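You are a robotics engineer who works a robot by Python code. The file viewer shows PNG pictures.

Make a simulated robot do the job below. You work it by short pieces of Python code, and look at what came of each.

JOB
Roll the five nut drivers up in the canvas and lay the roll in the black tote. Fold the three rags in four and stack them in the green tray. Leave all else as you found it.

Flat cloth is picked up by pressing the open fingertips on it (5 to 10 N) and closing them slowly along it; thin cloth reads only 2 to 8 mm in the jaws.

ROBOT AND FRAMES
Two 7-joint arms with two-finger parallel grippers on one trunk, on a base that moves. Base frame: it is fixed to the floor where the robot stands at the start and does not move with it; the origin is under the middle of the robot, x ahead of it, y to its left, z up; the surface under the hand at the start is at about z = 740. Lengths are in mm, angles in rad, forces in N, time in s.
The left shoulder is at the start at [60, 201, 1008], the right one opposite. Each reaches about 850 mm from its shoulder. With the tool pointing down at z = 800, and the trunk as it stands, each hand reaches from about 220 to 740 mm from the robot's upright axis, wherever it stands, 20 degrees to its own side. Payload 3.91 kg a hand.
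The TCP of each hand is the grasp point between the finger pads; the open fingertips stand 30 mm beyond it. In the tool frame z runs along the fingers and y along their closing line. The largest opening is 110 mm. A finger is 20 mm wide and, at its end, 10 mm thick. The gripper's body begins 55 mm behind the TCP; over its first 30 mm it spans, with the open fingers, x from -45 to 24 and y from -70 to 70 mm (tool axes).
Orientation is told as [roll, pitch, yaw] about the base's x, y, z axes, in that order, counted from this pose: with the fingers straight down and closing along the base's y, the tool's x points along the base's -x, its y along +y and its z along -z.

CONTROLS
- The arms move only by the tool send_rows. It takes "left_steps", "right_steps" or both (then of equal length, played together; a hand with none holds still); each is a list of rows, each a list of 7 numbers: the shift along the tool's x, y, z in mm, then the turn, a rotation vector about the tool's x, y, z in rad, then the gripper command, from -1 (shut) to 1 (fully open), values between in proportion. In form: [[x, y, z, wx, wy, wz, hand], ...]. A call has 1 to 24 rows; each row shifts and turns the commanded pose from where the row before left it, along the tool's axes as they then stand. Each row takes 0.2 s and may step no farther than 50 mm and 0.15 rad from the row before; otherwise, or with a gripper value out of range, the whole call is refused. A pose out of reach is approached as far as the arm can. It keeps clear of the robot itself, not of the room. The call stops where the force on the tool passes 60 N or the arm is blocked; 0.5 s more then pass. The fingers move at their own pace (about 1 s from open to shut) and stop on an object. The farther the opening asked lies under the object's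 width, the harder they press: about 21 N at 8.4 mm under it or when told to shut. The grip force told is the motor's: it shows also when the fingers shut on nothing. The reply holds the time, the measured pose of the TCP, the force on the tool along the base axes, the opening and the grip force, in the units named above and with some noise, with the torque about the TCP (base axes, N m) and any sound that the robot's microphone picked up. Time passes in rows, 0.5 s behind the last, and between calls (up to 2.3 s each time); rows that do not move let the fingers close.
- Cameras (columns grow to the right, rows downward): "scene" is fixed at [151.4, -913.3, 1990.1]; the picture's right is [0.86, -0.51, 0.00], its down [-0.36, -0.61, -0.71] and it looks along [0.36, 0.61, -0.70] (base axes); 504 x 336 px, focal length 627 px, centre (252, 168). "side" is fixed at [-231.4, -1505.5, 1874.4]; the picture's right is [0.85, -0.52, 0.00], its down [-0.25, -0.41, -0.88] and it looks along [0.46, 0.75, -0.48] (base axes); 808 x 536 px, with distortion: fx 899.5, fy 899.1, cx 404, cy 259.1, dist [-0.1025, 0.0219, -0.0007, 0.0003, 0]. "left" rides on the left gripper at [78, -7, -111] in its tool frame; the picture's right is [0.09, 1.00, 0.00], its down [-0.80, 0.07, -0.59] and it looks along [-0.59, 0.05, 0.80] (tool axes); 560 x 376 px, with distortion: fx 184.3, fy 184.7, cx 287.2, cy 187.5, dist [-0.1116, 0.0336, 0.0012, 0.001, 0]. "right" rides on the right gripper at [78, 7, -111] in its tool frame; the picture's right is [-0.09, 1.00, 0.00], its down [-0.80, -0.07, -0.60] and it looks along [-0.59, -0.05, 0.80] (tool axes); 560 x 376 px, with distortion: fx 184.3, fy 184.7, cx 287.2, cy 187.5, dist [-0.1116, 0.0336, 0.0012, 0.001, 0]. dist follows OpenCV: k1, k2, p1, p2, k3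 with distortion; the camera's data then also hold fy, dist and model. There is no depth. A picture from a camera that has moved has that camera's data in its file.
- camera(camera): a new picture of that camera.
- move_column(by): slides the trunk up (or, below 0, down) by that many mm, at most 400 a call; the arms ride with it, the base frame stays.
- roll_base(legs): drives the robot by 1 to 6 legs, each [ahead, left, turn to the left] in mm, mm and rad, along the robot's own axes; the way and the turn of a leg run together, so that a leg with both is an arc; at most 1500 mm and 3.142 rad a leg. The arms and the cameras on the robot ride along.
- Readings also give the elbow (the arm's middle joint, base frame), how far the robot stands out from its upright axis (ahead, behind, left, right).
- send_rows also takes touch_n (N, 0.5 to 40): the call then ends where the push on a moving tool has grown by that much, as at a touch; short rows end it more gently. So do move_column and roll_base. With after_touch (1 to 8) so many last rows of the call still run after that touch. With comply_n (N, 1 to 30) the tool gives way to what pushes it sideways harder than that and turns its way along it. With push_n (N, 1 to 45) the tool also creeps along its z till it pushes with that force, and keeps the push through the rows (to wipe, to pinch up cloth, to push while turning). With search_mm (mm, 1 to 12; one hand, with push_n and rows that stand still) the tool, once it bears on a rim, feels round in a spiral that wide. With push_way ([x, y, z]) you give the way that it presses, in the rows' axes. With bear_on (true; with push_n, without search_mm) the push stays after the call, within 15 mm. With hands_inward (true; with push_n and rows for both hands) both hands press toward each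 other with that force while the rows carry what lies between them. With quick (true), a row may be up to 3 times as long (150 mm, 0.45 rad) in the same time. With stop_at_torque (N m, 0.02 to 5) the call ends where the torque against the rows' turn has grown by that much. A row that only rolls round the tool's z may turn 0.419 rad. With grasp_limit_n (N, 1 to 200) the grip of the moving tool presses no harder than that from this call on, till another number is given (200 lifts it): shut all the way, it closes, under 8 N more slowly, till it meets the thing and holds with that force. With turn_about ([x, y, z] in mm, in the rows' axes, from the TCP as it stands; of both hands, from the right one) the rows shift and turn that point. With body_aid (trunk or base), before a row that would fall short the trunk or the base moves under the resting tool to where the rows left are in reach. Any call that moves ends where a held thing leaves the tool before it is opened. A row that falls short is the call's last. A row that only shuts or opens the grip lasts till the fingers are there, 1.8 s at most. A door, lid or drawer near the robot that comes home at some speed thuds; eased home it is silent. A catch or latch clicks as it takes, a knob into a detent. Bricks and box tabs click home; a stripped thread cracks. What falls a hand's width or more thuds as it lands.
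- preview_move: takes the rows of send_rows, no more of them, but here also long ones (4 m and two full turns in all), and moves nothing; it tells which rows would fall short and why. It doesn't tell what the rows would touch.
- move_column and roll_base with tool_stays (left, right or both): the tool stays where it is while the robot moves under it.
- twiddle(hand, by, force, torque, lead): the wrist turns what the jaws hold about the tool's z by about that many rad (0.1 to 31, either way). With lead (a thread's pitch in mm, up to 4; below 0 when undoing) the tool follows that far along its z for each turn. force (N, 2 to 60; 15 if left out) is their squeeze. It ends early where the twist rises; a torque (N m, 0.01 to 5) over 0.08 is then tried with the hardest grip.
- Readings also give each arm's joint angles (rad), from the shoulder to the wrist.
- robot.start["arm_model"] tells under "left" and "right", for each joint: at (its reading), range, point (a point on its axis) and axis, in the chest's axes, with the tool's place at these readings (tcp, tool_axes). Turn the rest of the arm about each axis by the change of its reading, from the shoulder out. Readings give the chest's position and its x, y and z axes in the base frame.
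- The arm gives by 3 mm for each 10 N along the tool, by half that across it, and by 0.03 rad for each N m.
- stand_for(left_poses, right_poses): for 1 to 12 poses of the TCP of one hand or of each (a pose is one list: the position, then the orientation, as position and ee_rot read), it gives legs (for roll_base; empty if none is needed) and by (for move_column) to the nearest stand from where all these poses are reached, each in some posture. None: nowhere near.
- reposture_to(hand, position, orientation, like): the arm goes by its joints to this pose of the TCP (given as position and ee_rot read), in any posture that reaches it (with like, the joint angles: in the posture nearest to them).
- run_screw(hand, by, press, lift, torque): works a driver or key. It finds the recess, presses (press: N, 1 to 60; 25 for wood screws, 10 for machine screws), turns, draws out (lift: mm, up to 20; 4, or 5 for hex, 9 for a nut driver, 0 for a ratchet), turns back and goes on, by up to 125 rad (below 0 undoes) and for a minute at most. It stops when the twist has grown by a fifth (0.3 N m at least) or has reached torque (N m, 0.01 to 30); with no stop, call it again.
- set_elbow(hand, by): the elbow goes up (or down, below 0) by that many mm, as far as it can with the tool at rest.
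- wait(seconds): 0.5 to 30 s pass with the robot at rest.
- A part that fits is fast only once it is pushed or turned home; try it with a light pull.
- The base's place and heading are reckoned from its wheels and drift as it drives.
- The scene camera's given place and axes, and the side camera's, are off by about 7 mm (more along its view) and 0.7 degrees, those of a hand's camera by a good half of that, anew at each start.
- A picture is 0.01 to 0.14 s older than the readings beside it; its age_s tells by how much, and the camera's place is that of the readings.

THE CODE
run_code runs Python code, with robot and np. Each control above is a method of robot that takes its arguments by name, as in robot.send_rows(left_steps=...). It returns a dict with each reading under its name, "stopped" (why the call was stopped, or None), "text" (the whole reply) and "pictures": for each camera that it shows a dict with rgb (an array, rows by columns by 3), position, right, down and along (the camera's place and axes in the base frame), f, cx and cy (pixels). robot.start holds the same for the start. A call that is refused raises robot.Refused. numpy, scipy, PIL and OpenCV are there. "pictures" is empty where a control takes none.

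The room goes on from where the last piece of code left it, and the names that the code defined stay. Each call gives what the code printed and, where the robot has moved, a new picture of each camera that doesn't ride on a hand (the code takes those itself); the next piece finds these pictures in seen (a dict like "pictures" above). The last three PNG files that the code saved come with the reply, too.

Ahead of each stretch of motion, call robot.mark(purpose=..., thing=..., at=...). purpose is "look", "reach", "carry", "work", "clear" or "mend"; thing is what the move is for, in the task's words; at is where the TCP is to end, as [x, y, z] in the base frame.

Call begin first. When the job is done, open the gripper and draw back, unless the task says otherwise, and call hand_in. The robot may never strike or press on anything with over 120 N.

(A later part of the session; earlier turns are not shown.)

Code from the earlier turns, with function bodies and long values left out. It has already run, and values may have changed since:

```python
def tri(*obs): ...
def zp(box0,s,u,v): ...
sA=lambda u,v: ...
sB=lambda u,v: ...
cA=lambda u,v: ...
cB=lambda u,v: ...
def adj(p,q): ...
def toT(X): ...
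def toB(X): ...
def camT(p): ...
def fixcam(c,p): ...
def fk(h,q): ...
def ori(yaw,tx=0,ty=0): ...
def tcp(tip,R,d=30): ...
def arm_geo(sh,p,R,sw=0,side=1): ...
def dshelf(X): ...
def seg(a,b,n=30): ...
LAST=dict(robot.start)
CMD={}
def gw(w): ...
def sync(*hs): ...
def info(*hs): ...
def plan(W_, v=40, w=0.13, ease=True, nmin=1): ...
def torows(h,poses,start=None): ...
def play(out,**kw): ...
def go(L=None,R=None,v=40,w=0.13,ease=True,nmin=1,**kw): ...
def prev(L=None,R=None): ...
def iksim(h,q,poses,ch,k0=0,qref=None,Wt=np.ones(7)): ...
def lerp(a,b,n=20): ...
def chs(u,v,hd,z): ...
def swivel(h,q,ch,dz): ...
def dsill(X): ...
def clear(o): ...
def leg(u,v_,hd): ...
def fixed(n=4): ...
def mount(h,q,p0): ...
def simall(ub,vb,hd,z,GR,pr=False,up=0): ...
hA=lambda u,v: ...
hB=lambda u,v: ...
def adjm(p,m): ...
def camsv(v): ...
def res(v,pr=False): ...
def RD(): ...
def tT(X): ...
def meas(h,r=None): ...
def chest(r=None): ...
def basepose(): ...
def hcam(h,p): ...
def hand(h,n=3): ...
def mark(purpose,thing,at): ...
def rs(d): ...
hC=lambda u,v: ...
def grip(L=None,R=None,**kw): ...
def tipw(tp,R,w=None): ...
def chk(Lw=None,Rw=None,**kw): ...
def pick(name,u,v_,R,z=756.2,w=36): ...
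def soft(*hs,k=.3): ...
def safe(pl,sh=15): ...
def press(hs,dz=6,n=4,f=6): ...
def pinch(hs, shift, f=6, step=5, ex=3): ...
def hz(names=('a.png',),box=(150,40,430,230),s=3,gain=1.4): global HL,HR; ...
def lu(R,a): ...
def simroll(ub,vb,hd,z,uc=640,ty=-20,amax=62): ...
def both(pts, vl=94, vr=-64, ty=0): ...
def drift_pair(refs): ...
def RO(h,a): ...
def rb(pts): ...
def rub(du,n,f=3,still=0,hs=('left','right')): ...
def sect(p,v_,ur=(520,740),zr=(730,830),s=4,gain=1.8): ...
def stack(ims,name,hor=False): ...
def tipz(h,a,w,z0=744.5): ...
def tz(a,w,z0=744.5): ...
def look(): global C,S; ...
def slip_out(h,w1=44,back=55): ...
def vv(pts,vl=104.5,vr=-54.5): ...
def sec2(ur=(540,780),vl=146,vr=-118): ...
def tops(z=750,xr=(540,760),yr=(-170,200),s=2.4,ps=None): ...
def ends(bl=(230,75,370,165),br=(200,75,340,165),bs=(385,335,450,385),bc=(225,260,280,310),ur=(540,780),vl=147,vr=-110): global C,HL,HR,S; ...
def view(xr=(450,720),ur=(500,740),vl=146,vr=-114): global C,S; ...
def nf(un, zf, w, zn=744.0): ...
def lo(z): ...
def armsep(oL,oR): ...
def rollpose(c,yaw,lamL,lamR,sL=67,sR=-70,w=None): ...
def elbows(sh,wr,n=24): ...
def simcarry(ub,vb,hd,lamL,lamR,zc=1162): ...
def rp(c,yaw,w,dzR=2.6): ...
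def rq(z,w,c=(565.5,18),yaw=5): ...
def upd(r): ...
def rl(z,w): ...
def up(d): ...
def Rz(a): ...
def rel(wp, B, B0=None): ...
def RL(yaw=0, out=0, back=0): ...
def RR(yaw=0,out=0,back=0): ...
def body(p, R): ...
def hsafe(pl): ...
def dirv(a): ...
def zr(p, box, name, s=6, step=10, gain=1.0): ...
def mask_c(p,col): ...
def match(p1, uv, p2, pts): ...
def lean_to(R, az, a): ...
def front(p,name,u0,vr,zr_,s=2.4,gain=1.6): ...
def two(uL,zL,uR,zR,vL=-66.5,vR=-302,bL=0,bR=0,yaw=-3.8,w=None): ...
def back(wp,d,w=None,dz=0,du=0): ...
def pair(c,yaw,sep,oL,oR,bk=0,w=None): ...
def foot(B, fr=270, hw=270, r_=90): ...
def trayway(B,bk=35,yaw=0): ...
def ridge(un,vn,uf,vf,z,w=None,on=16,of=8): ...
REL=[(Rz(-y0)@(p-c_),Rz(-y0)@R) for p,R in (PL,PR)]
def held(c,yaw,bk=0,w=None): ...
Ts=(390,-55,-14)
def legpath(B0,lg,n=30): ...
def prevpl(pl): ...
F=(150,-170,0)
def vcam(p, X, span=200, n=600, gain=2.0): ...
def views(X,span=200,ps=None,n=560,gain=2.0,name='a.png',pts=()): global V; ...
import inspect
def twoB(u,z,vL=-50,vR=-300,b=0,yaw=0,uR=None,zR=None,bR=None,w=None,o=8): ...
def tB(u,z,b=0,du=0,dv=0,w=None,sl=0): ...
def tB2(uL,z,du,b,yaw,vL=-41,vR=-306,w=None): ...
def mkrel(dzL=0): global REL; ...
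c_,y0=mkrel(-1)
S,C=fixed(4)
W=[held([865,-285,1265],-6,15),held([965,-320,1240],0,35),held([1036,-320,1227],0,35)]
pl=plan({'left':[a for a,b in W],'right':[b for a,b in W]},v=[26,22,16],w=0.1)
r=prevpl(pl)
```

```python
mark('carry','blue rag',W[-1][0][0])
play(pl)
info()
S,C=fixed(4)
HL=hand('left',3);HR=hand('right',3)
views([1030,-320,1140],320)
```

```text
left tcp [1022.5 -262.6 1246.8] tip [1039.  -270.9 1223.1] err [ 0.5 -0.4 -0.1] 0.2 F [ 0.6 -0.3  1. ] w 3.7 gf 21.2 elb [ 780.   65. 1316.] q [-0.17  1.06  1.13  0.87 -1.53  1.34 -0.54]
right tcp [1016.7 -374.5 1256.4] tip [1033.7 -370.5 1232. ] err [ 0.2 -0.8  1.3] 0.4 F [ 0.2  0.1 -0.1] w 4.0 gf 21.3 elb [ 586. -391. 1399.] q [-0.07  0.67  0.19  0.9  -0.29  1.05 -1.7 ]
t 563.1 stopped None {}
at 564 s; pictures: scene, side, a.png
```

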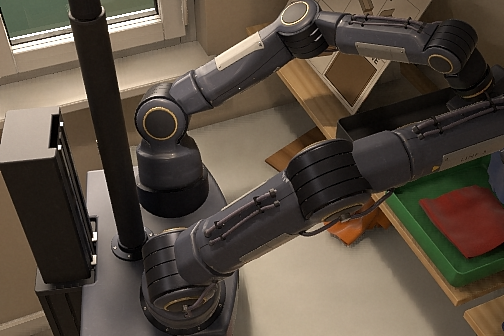

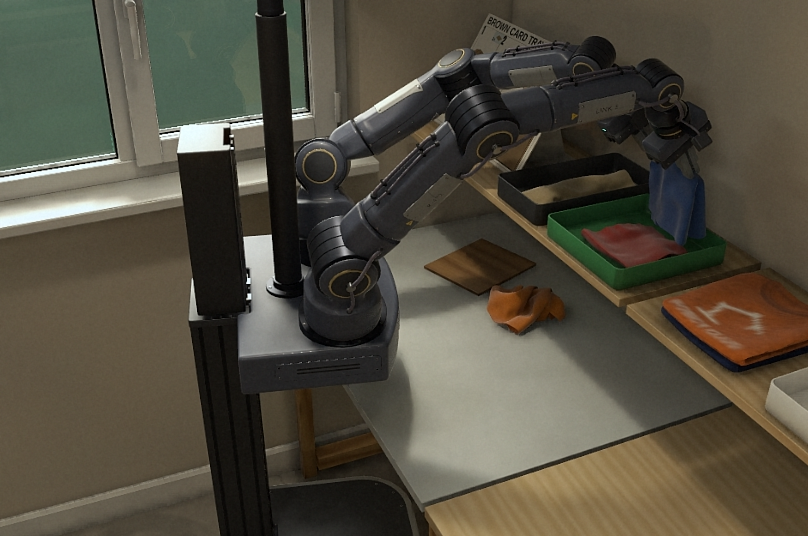

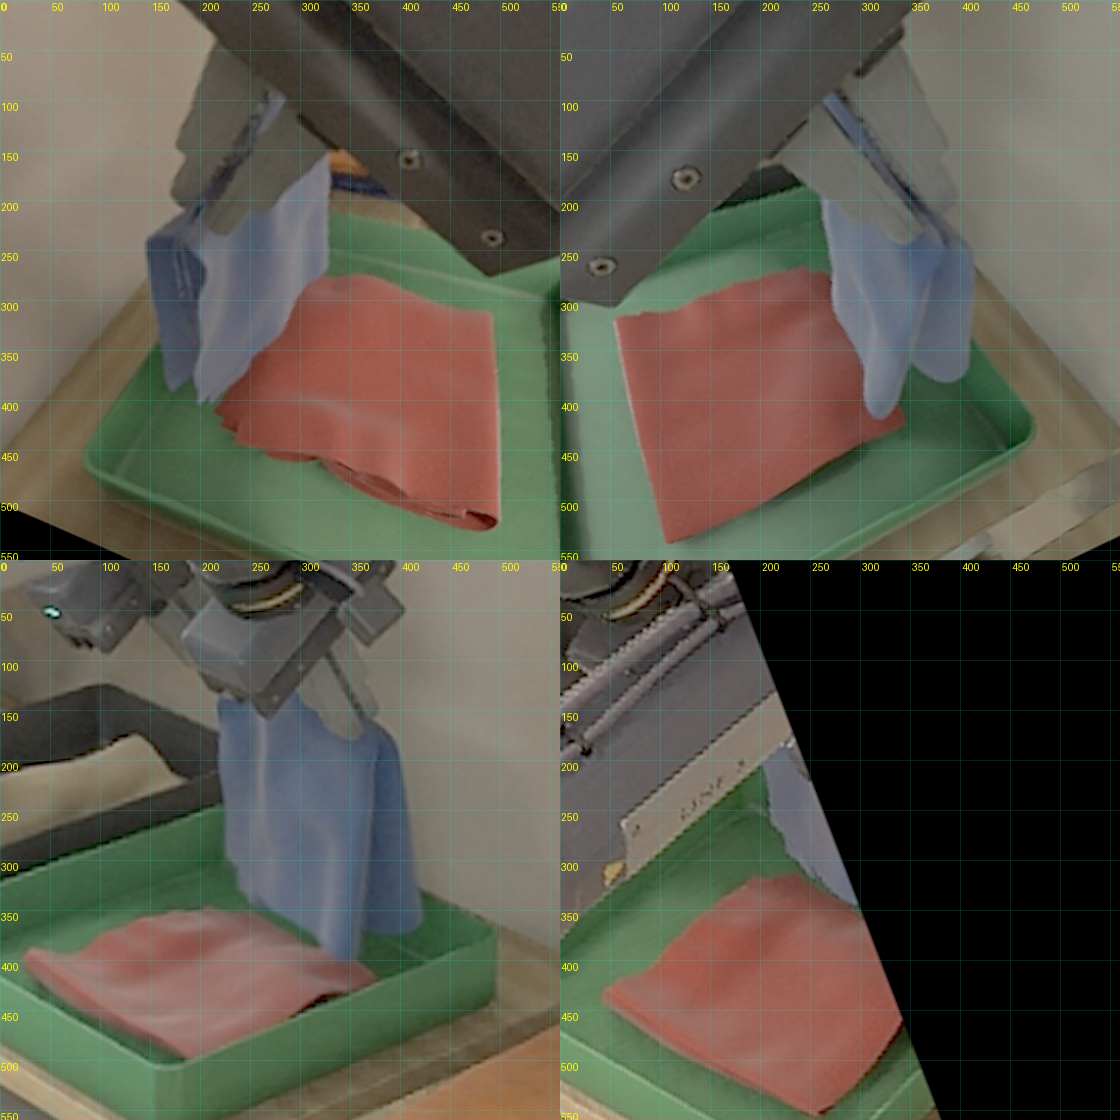

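```python
print(tri((V[1],(318,418)),(V[2],(342,402))))
print(tri((V[1],(385,382)),(V[2],(400,373))))
print('red far right',tri((V[1],(345,423)),(V[2],(375,418))))
print('red near right',tri((V[1],(107,542)),(V[2],(188,500)),(V[3],(258,558))))
print('red near left',tri((V[0],(497,522)),(V[1],(56,320)),(V[2],(25,395)),(V[3],(42,437))))
print('blue left low',tri((V[0],(200,404)),(V[2],(228,300))))
```

```text
(array([1023.2, -382.6, 1087.9]), [1.3, 1.3])
(array([1069.4, -381.2, 1090.7]), [1.4, 1.4])
red far right (array([1041.1, -388.7, 1074.2]), [0.2, 0.2])
red near right (array([ 899.7, -395. , 1074.9]), [4.1, 1.3, 5.2])
red near left (array([ 895.6, -251.5, 1086. ]), [1.0, 4.1, 1.5, 3.2])
blue left low (array([1050.6, -252.3, 1098.4]), [2.0, 2.0])
at 564 s; pictures: none, as the robot has not moved
```

```python
W=[held([1028,-321,1216],0,35),held([992,-321,1198],0,35),held([958,-321,1162],0,32),held([934,-321,1124],0,28),held([920,-321,1103],0,25)]
pl=plan({'left':[a for a,b in W],'right':[b for a,b in W]},v=[10,13,14,12,8],w=0.1)
r=prevpl(pl)
assert 'every row' in r['text']
mark('carry','blue rag',W[-1][0][0])
play(pl)
info()
S,C=fixed(4)
HL=hand('left',3);HR=hand('right',3)
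views([970,-320,1090],280)
tops(1092,(840,1100),(-450,-190),1.9)
```

```text
every row is in reach
left tcp [ 909.5 -262.7 1125.3] tip [ 921.8 -270.9 1099.2] err [-0.2  0.5  0.2] 0.3 F [ 0.5 -0.3  0.8] w 3.7 gf 20.6 elb [ 793.  105. 1301.] q [-0.02  1.06  1.11  1.42 -1.5   1.27 -0.09]
right tcp [ 905.9 -375.3 1134.8] tip [ 918.4 -371.1 1107.9] err [ 0.2 -0.6  0.8] 0.2 F [0.4 0.2 0.3] w 4.0 gf 21.3 elb [ 523. -411. 1425.] q [ 0.06  0.47  0.17  1.52 -0.27  0.8  -1.69]
t 567.7 stopped None {}
at 568 s; pictures: scene, side, a.png, b.png
```

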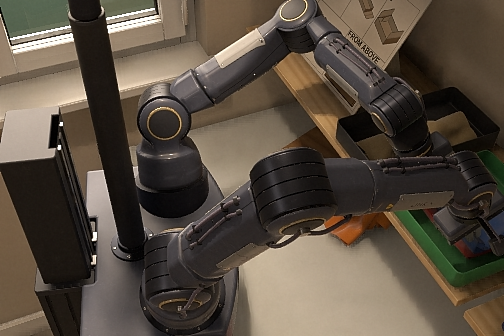

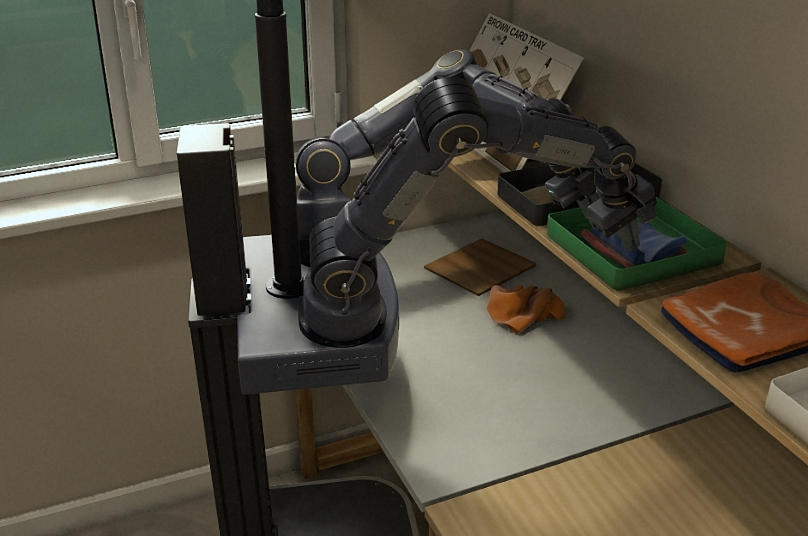

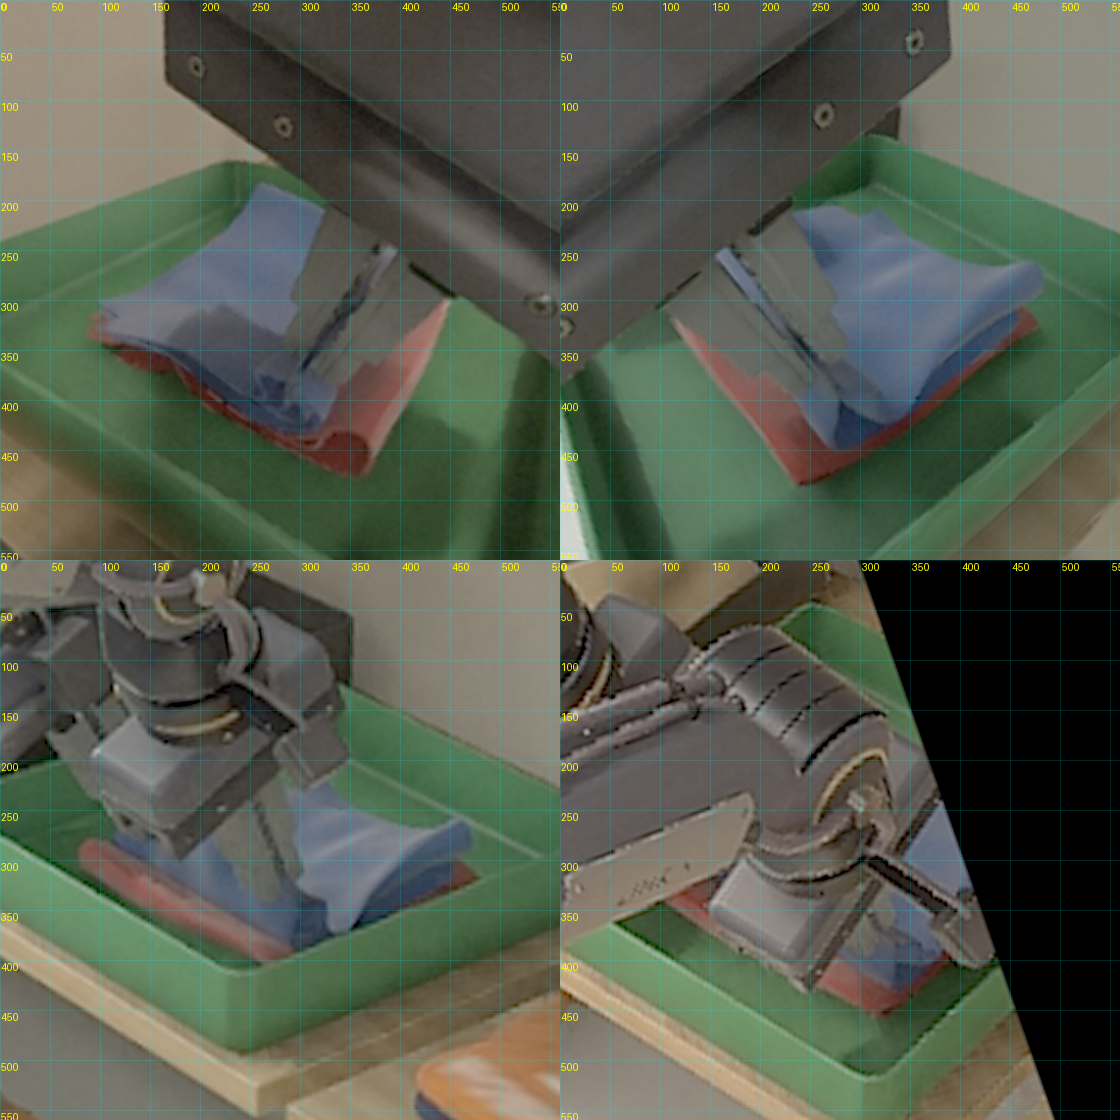

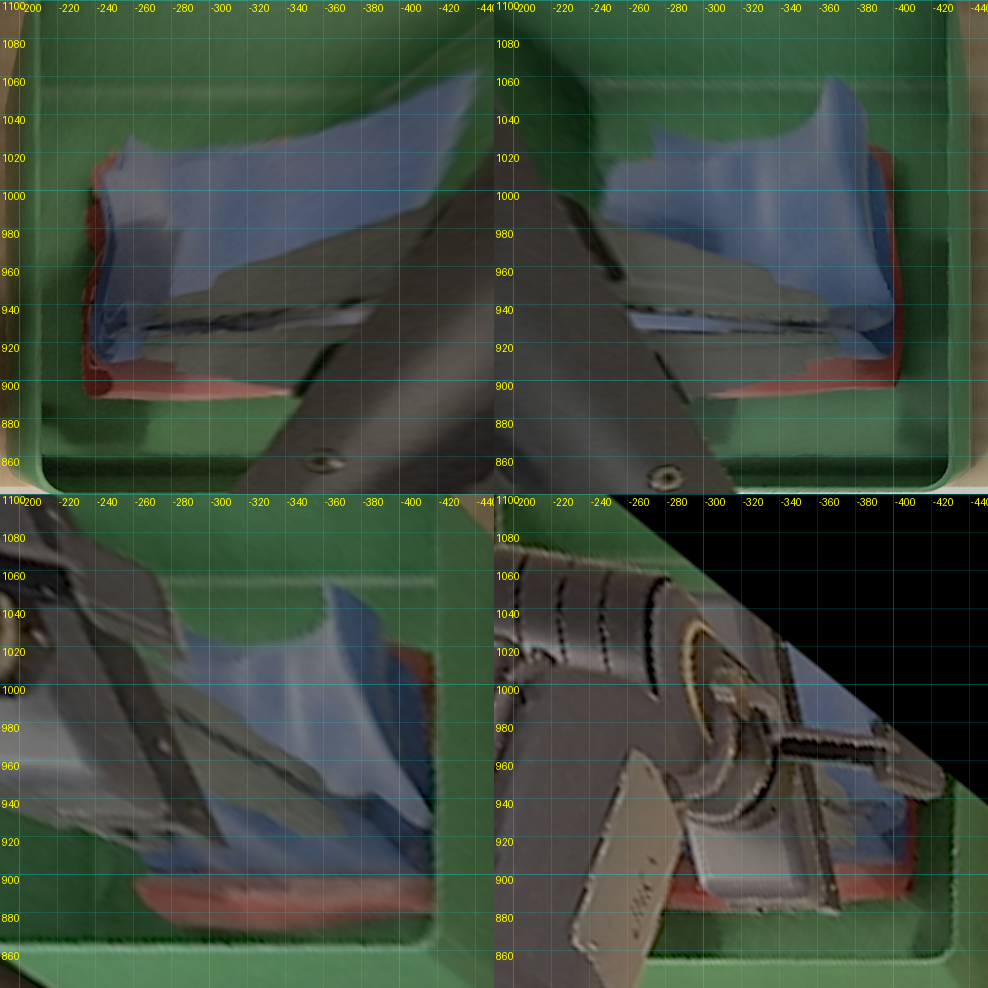

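```python
e=held([917,-321,1096],0,27)
go([e[0]],[e[1]],v=5)
info()
mark('clear','blue rag',back(e[0],70)[0])
grip(L=18,R=18)
W=[[back(x,20,18,0,-5) for x in e],[back(x,48,18,2,-10) for x in e],[back(x,75,18,15,-5) for x in e]]
pl=plan({'left':[a for a,b in W],'right':[b for a,b in W]},v=[9,14,18],w=0.1)
r=prevpl(pl)
assert 'every row' in r['text']
play(pl)
info()
S,C=fixed(4)
HL=hand('left',3);HR=hand('right',3)
views([970,-320,1090],280)
tops(1092,(840,1100),(-450,-190),1.9)
```

```text
left tcp [ 905.7 -262.8 1118.4] tip [ 918.8 -271.1 1092.7] err [-0.3  0.4  0.7] 0.2 F [-0.3 -0.3  2.2] w 3.7 gf 21.2 elb [ 795.  106. 1299.] q [-0.01  1.07  1.11  1.47 -1.56  1.25 -0.05]
right tcp [ 901.9 -375.6 1127.1] tip [ 915.3 -371.5 1100.6] err [ 0.3 -0.9  0.6] 0.1 F [0.4 0.1 0.3] w 4.0 gf 20.9 elb [ 518. -413. 1427.] q [ 0.08  0.46  0.17  1.57 -0.27  0.72 -1.7 ]
t 568.6 stopped None {}
every row is in reach
left tcp [ 868.4 -241.8 1196.6] tip [ 881.5 -250.1 1170.9] err [ 0.2  0.8 -0.3] 0.2 F [ 0.5 -0.   1.2] w 17.8 gf 0.1 elb [ 770.  126. 1341.] q [-0.02  0.91  1.21  1.5  -1.41  1.37 -0.07]
right tcp [ 863.3 -385.7 1209.2] tip [ 876.7 -381.5 1182.7] err [ 0.3 -0.6  1.4] 0.1 F [0.4 0.3 0. ] w 17.8 gf 0.0 elb [ 462. -404. 1447.] q [ 0.08  0.28  0.21  1.54 -0.22  0.94 -1.73]
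t 571.3 stopped None {}
at 571 s; pictures: scene, side, a.png, b.png
```

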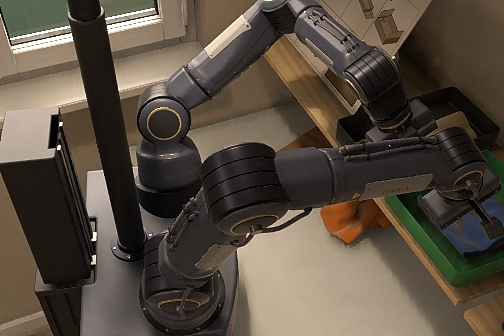

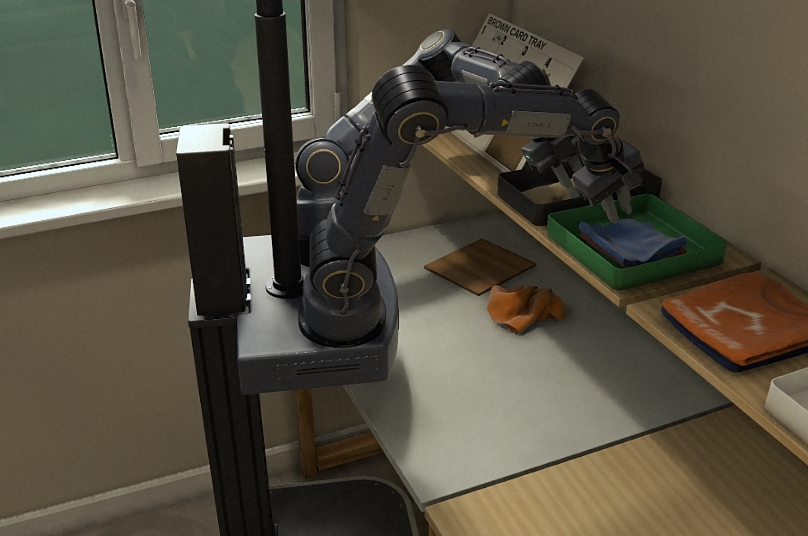

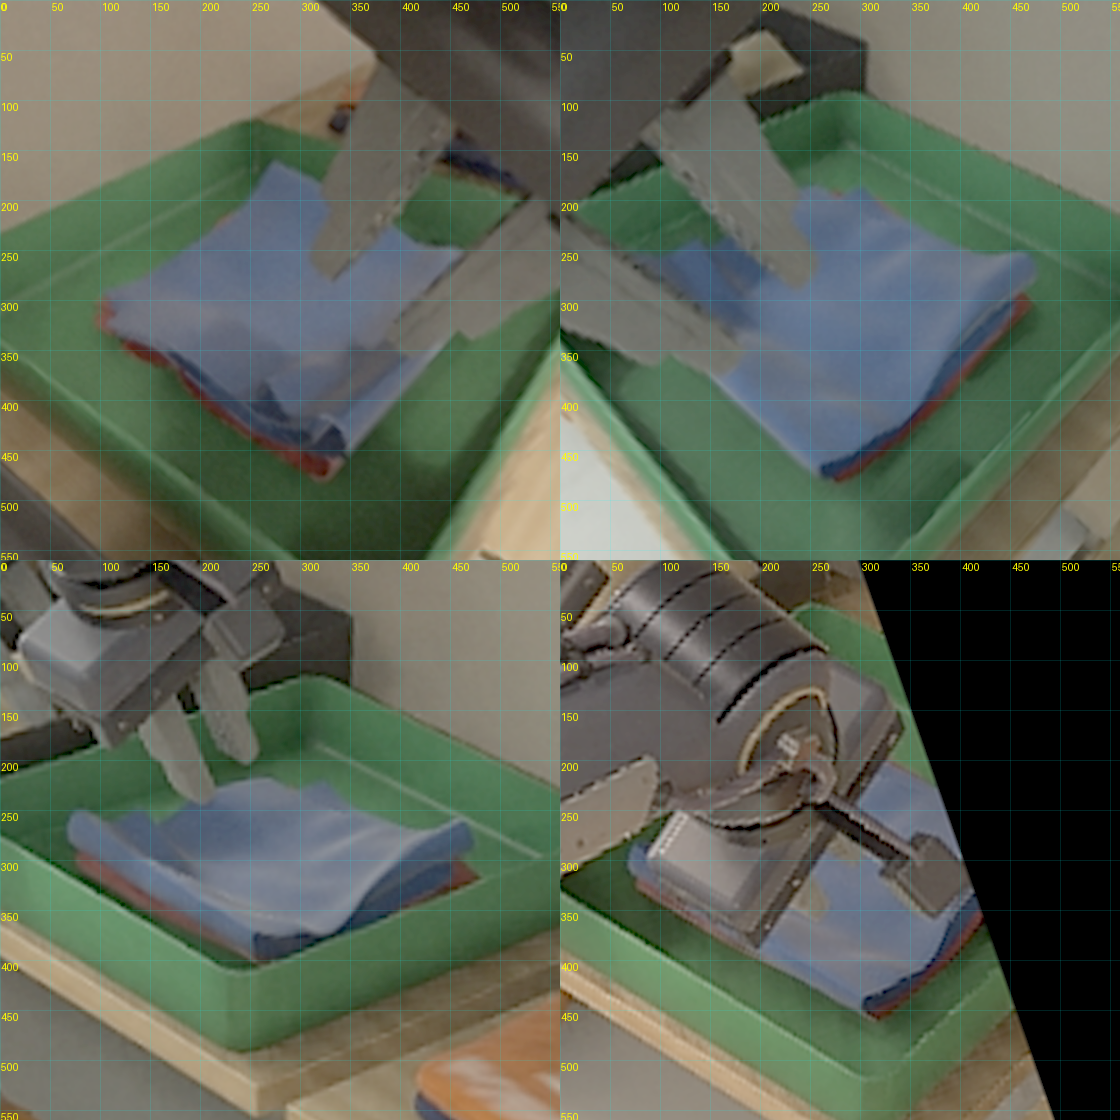

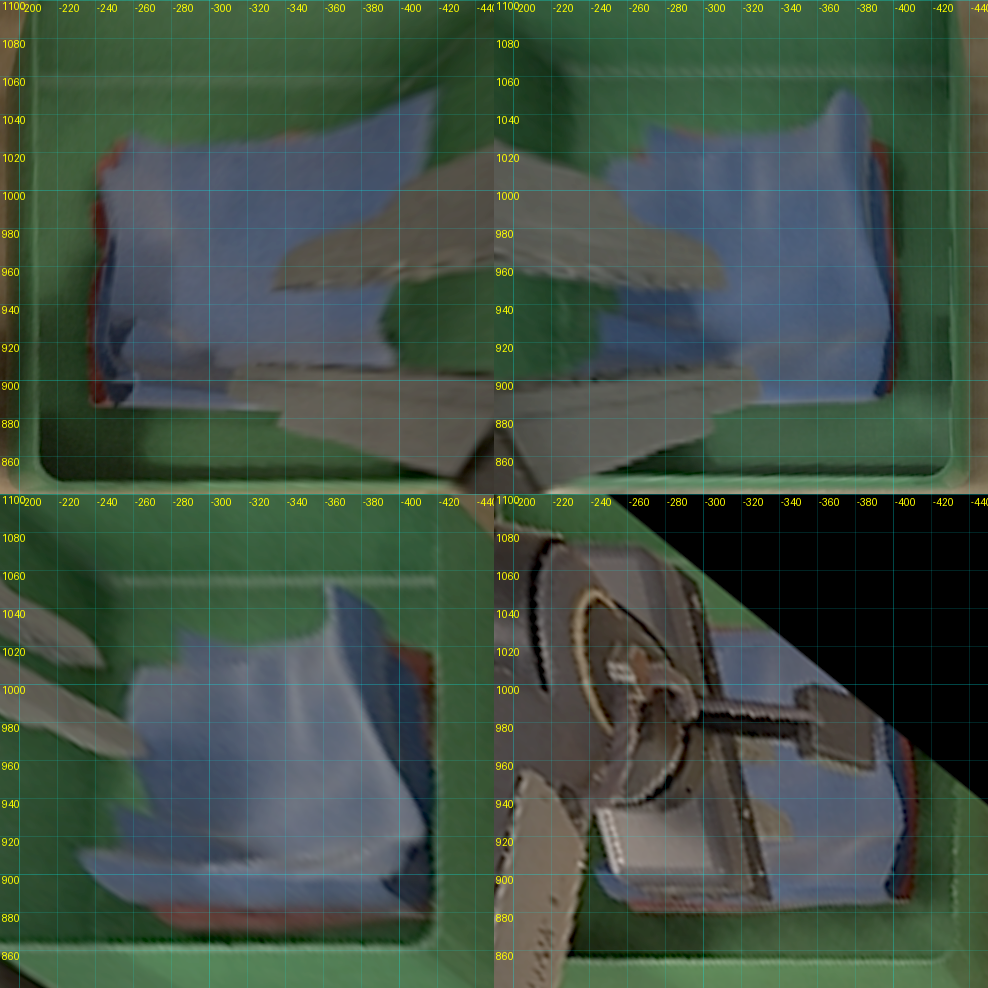

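```python
print(tri((V[0],(275,160)),(V[1],(468,255)),(V[2],(462,262))))
print(tri((V[0],(332,425)),(V[2],(78,252))))
print(tri((V[0],(262,385)),(V[2],(148,252))))
views([915,-262,1100],110,ps=(HL,S),n=560)
```

```text
(array([1028.3, -388.2, 1110.7]), [1.2, 3.2, 3.1])
(array([ 894.3, -252.3, 1103.3]), [0.8, 0.8])
(array([ 932.5, -259.1, 1093.2]), [1.5, 1.5])
at 571 s; pictures: a.png
```

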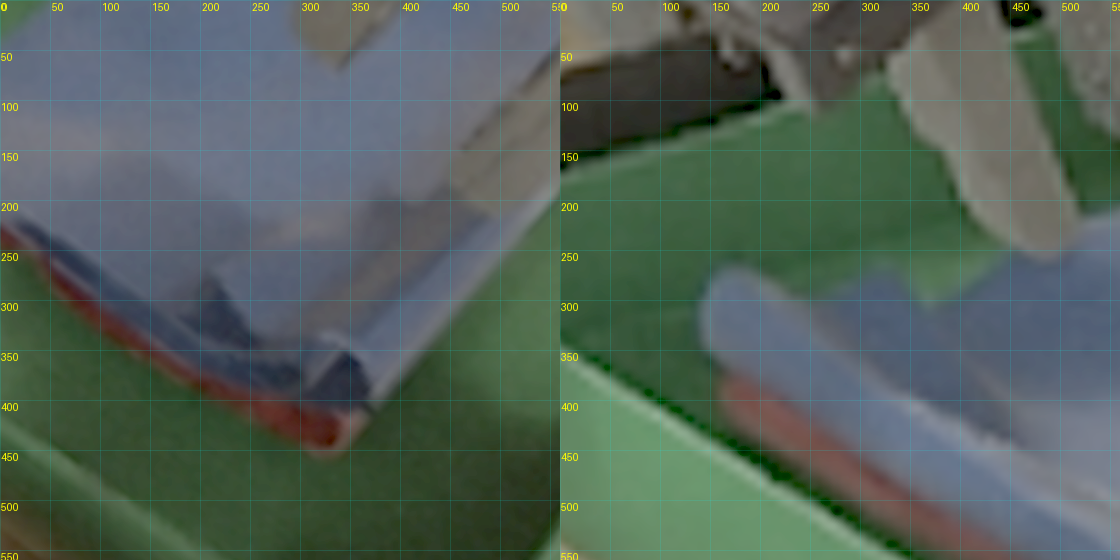

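```python
Ra,Rb=RL(0,10,14),RR(0,6,17)
WL=[tipw([897,-258,1140],Ra,0),tipw([903,-263,1091],Ra,0)]
WR=[tipw([990,-381,1150],Rb,0),tipw([1017,-381,1118],Rb,0),tipw([1019,-381,1091],Rb,0)]
WL=[tipw([888,-254,1160],Ra,0),tipw([901,-262,1120],Ra,0),tipw([903,-263,1091],Ra,0)]
pl=plan({'left':WL,'right':WR},v=[24,16,9],w=0.1)
r=prevpl(pl);hsafe(pl)
assert 'every row' in r['text']
mark('work','blue rag',WR[-1][0])
play(pl)
press(['left','right'],dz=5,n=3,f=6)
info()
```

```text
every row is in reach
left hand to shelf+bins 0.0 lowest body z 1151.0 max v -110.0
right hand to shelf+bins 0.0 lowest body z 1149.0 max v -345.0
hand-hand 70.0
left tcp [ 899.3 -258.7 1108.7] tip [ 906.4 -263.9 1080. ] err [0. 0. 0.] 0.1 F [ 0.4 -0.1  0.7] w 0.0 gf 16.3 elb [ 798.   85. 1289.] q [-0.06  1.12  1.11  1.29 -1.34  1.41 -0.17]
right tcp [1014.2 -383.1 1109.6] tip [1023.1 -379.9 1081.1] err [0. 0. 0.] 0.3 F [ 0.2 -0.4  2.2] w 0.0 gf 16.7 elb [ 641. -393. 1346.] q [-0.03  0.9   0.15  0.87 -0.34  1.14 -1.66]
t 575.4 stopped None {}
at 575 s; pictures: scene, side
```

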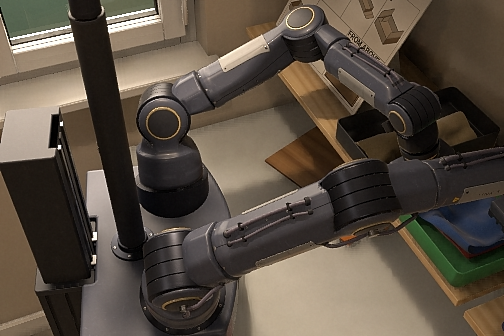

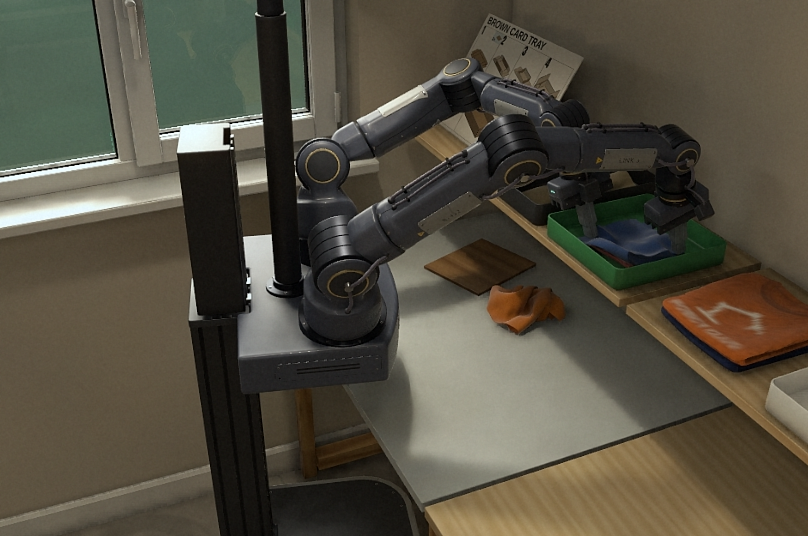

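```python
press(['left','right'],dz=2,n=2,f=6)
info()
WL=[tipw([901,-262,1115],Ra,0),tipw([860,-225,1185],RL(0,12,22),0)]
WR=[tipw([1015,-381,1118],Rb,0),tipw([900,-378,1190],RR(0,8,22),0)]
pl=plan({'left':WL,'right':WR},v=[14,28],w=0.1)
r=prevpl(pl)
assert 'every row' in r['text']
mark('clear','blue rag',WR[-1][0])
play(pl)
info()
S,C=fixed(4)
HL=hand('left',3);HR=hand('right',3)
views([970,-320,1090],280)
```

```text
left tcp [ 899.6 -259.1 1106.8] tip [ 906.7 -264.4 1078.1] err [0. 0. 0.] 0.1 F [-0.8  1.2  4.3] w 0.0 gf 16.6 elb [ 798.   84. 1288.] q [-0.06  1.13  1.1   1.29 -1.34  1.41 -0.17]
right tcp [1014.7 -382.5 1106.8] tip [1023.5 -379.2 1078.3] err [0. 0. 0.] 0.2 F [-0.2  0.1  4. ] w 0.0 gf 16.4 elb [ 642. -393. 1345.] q [-0.02  0.9   0.15  0.87 -0.34  1.14 -1.66]
t 576.4 stopped None {}
every row is in reach
left tcp [ 849.7 -219.5 1210. ] tip [ 860.8 -225.7 1182.8] err [ 0.7 -0.7 -2.2] 0.2 F [ 0.7 -0.1  0.9] w 0.0 gf 16.4 elb [ 760.  133. 1354.] q [-0.02  0.86  1.23  1.48 -1.29  1.48 -0.08]
right tcp [ 889.  -382.3 1216. ] tip [ 900.1 -378.3 1188.4] err [ 0.1 -0.1 -1.5] 0.4 F [ 0.3 -0.1  0. ] w 0.0 gf 16.0 elb [ 500. -404. 1438.] q [ 0.03  0.39  0.2   1.36 -0.27  1.09 -1.66]
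t 578.8 stopped None {}
at 579 s; pictures: scene, side, a.png
```

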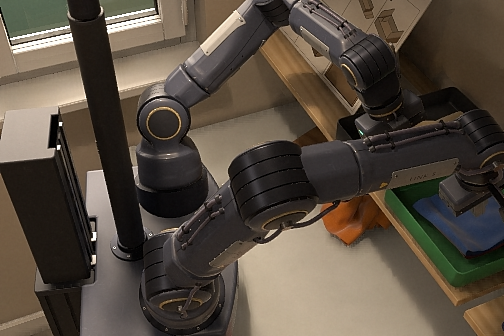

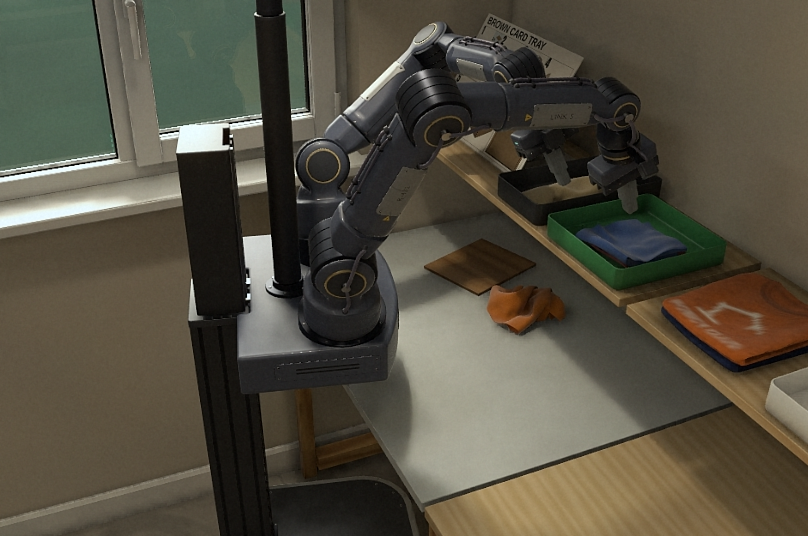

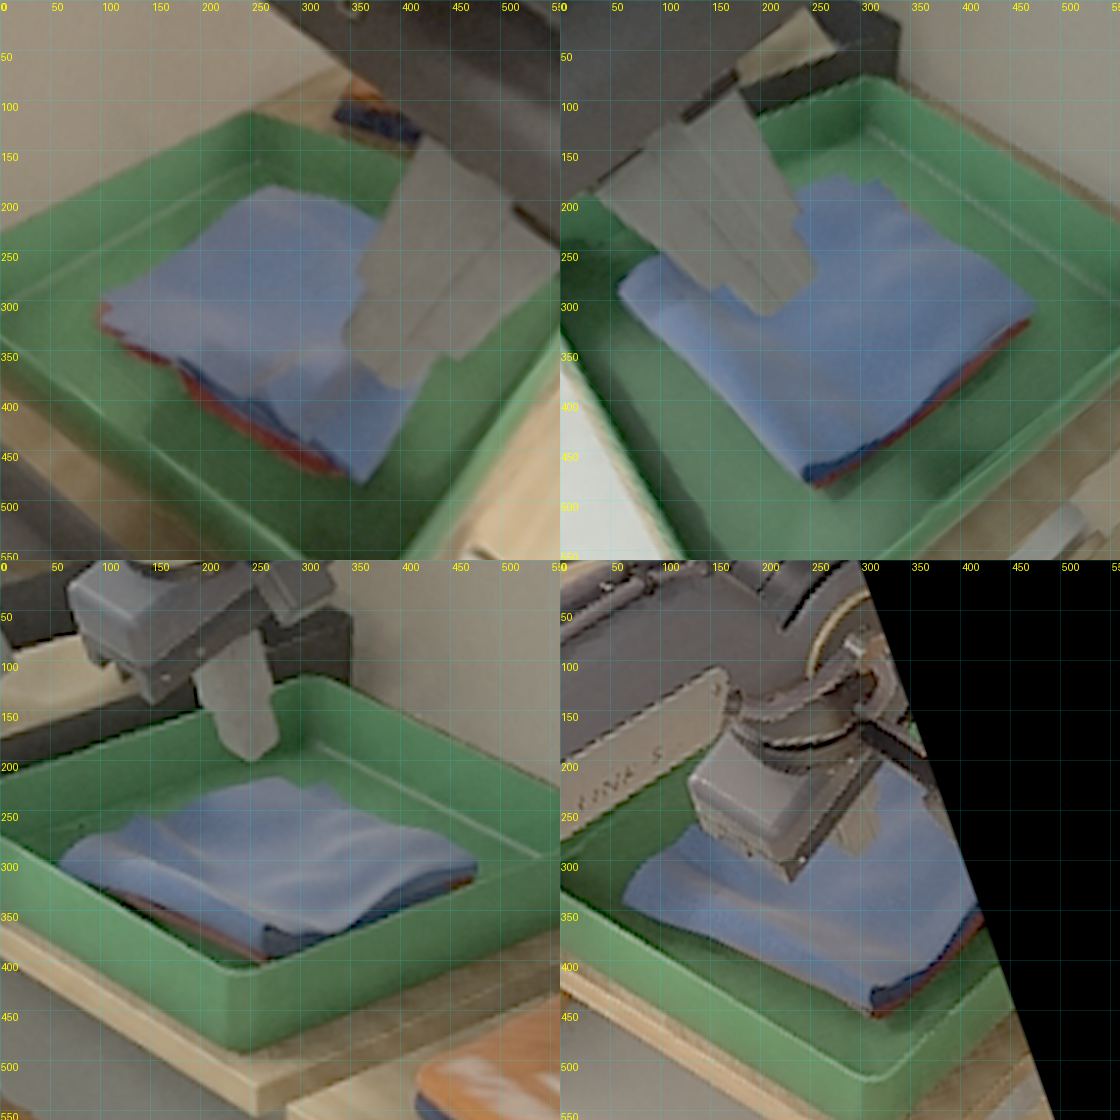

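```python
S,C=fixed(10)
views([930,10,765],270,ps=(S,C),n=620,gain=1.9)
tops(745,(820,1100),(-130,150),2.2,ps=(S,C))
```

```text
at 579 s; pictures: a.png, b.png
```

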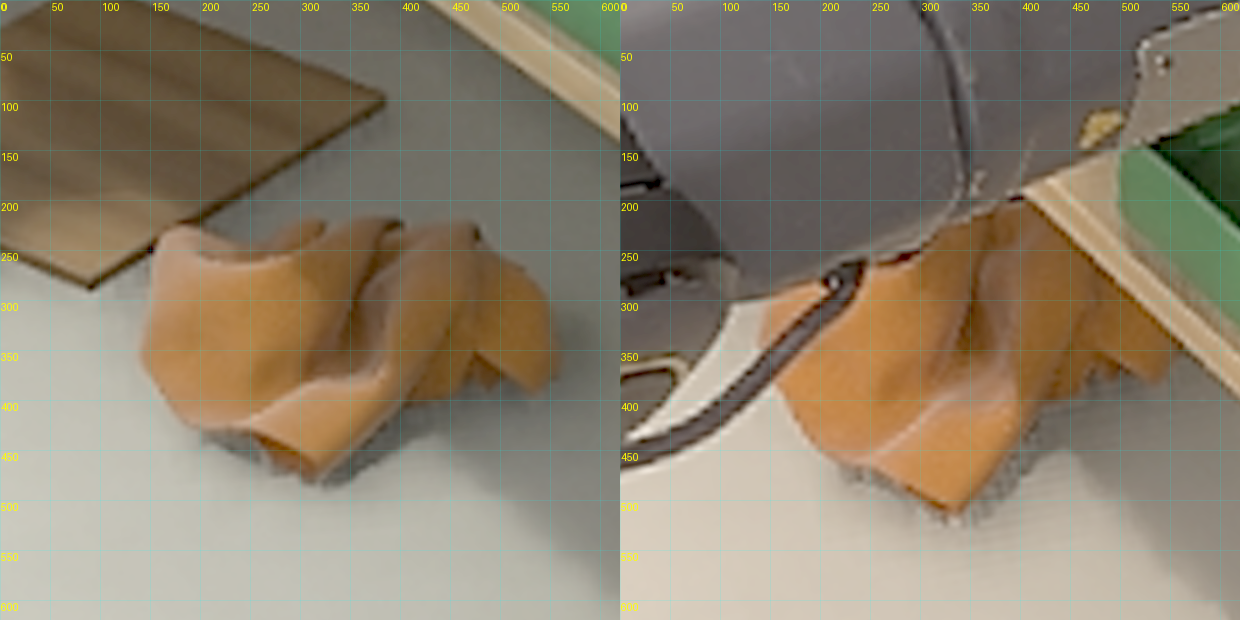

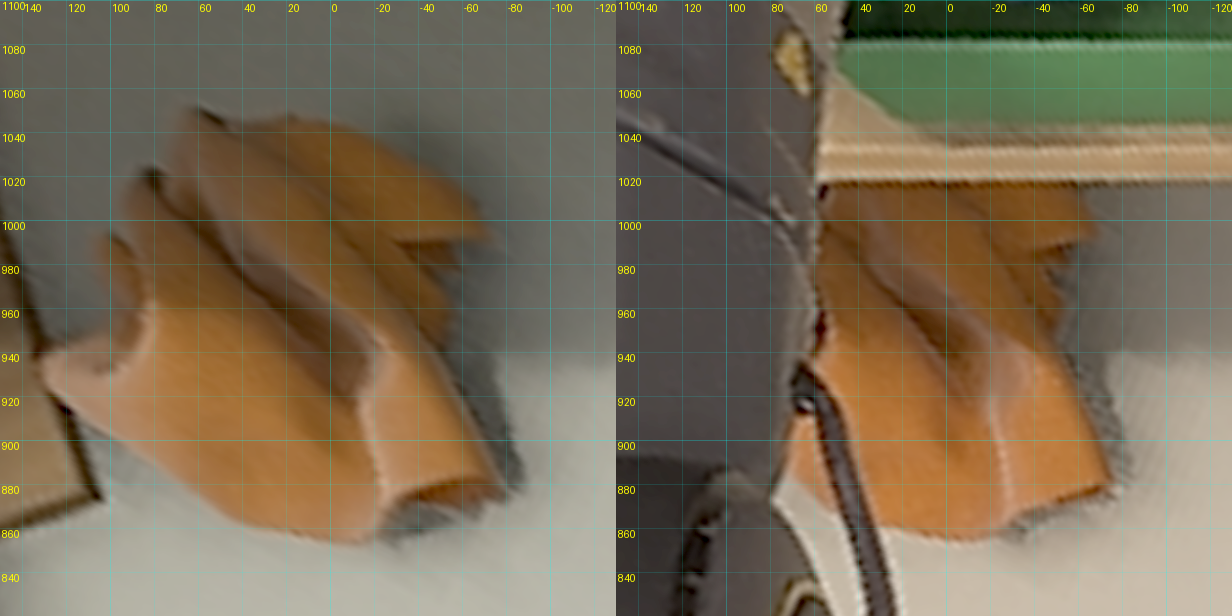

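```python
print(F,leg(*F))
mark('reach','orange rag',[620,-320,1216])
upd(robot.roll_base(legs=[leg(*F)]));sync()
print(basepose());info()
S,C=fixed(8)
HL=hand('left',5);HR=hand('right',5)
views([930,10,765],270,gain=1.9)
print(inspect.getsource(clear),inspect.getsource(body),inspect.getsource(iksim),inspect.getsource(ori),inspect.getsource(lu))
```

```text
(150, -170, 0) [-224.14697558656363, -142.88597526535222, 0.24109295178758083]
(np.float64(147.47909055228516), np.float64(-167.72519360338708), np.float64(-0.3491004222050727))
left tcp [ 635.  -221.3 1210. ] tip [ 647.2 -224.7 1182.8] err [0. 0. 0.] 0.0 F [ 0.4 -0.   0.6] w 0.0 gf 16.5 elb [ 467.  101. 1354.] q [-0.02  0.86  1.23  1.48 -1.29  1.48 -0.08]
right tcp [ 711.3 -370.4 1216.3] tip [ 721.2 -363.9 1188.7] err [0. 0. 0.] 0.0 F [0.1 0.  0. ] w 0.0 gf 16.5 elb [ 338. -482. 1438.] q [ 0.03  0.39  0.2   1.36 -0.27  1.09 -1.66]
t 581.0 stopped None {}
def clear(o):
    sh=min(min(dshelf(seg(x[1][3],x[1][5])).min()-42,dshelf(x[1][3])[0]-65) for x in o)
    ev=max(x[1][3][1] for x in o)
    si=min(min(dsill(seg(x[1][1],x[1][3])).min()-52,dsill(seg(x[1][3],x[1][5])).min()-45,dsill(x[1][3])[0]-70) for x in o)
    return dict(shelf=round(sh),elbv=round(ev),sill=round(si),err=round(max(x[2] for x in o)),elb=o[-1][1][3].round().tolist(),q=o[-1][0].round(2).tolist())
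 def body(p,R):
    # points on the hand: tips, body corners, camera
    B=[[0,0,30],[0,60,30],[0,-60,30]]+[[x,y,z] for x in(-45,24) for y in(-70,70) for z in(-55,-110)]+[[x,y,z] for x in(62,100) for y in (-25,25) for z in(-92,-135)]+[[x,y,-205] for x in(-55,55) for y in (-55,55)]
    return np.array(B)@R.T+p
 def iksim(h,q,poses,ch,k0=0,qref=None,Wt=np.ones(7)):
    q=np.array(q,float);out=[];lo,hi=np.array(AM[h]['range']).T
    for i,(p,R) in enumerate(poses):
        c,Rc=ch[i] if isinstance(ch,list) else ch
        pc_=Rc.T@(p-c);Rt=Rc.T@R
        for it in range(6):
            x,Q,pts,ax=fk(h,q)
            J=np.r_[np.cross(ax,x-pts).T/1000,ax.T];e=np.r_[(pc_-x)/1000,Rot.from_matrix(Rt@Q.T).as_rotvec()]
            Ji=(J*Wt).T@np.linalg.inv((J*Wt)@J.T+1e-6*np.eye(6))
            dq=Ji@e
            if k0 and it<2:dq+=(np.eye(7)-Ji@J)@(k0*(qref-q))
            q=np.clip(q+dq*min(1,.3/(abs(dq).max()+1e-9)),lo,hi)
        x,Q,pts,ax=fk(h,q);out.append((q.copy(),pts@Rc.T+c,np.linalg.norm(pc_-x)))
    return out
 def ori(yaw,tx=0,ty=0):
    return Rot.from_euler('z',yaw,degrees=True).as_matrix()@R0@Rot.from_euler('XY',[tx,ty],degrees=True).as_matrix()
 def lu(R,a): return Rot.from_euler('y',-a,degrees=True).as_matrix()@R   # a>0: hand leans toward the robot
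at 581 s; pictures: scene, side, a.png
```

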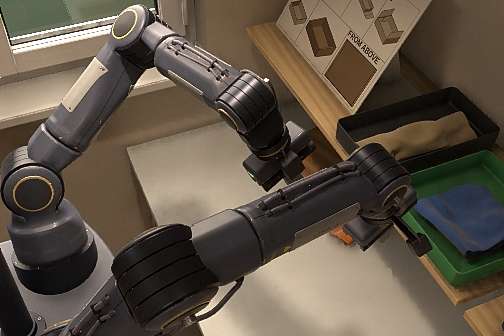

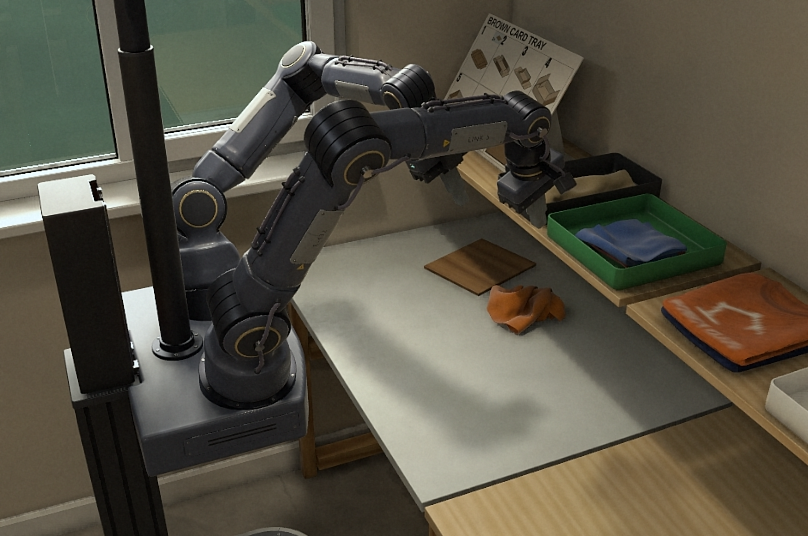

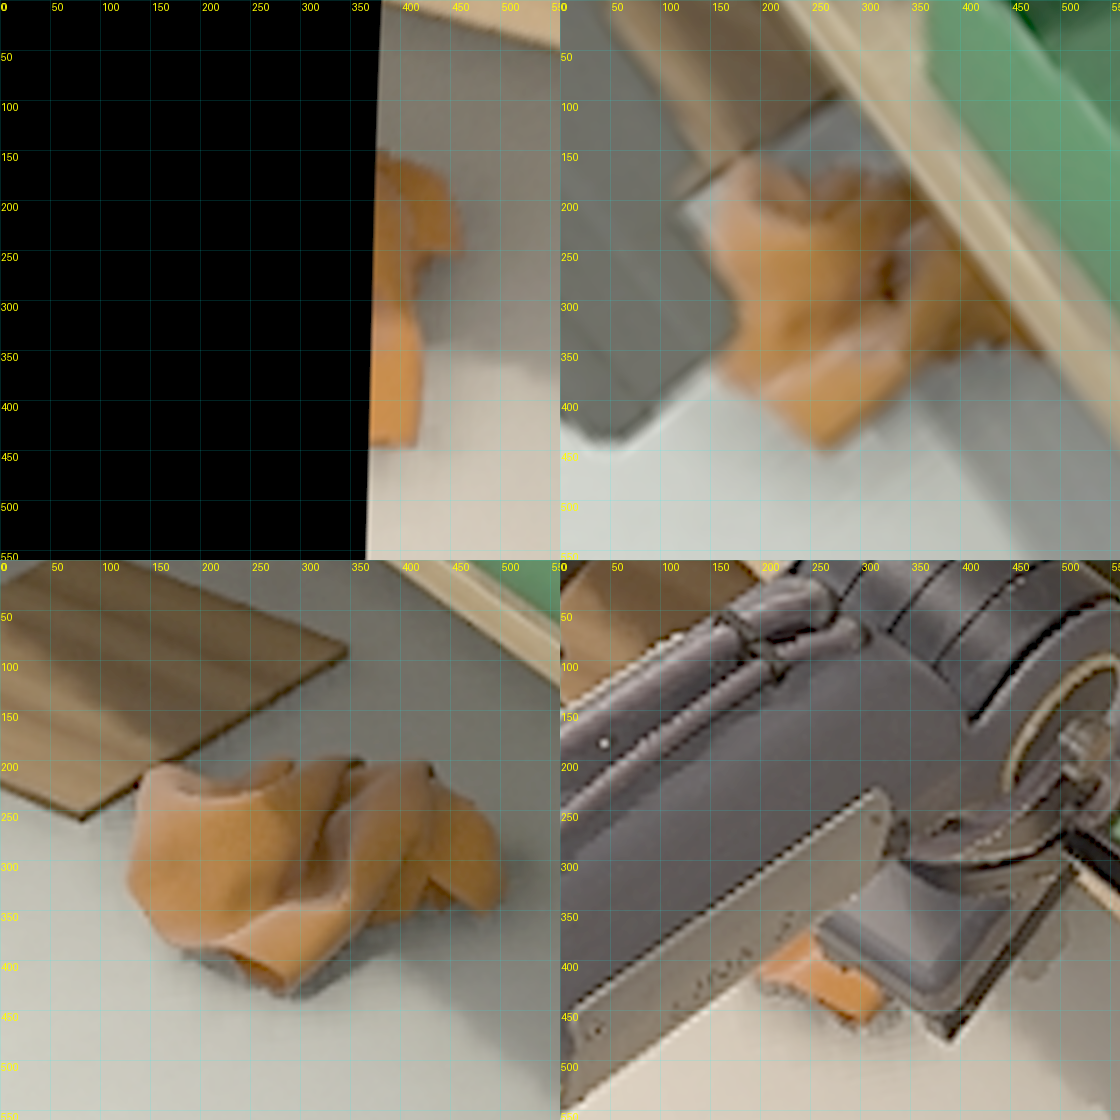

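```python
WL=[tipw([650,-120,1020],RL(0,10,35),15),tipw([720,-45,870],RL(0,8,50),30),tipw([785,-25,812],RL(0,8,54),36)]
WR=[tipw([665,-345,1140],RR(0,35,12),10),tipw([610,-335,1085],RR(0,68,3),25),tipw([585,-330,1060],RR(0,85),34)]
pl=plan({'left':WL,'right':WR},v=[40,38,24],w=0.12)
safe(pl);hsafe(pl);r=prevpl(pl)
```

```text
left 15 {'shelf': 217, 'elbv': 252, 'sill': 155, 'err': 14, 'elb': [463.0, 250.0, 1092.0], 'q': [0.73, 1.5, 0.8, 1.68, -2.86, 0.77, 0.17]}
Traceback (most recent call last):
  File "code234", line 4, in <module>
    safe(pl);hsafe(pl);r=prevpl(pl)
    ~~~~^^^^
  File "code30", line 8, in safe
    assert c['shelf']>sh and c['sill']>15 and c['err']<3,'unsafe'
           ^^^^^^^^^^^^^^^^^^^^^^^^^^^^^^^^^^^^^^^^^^^^^
AssertionError: unsafe
at 581 s; pictures: none, as the robot has not moved
```

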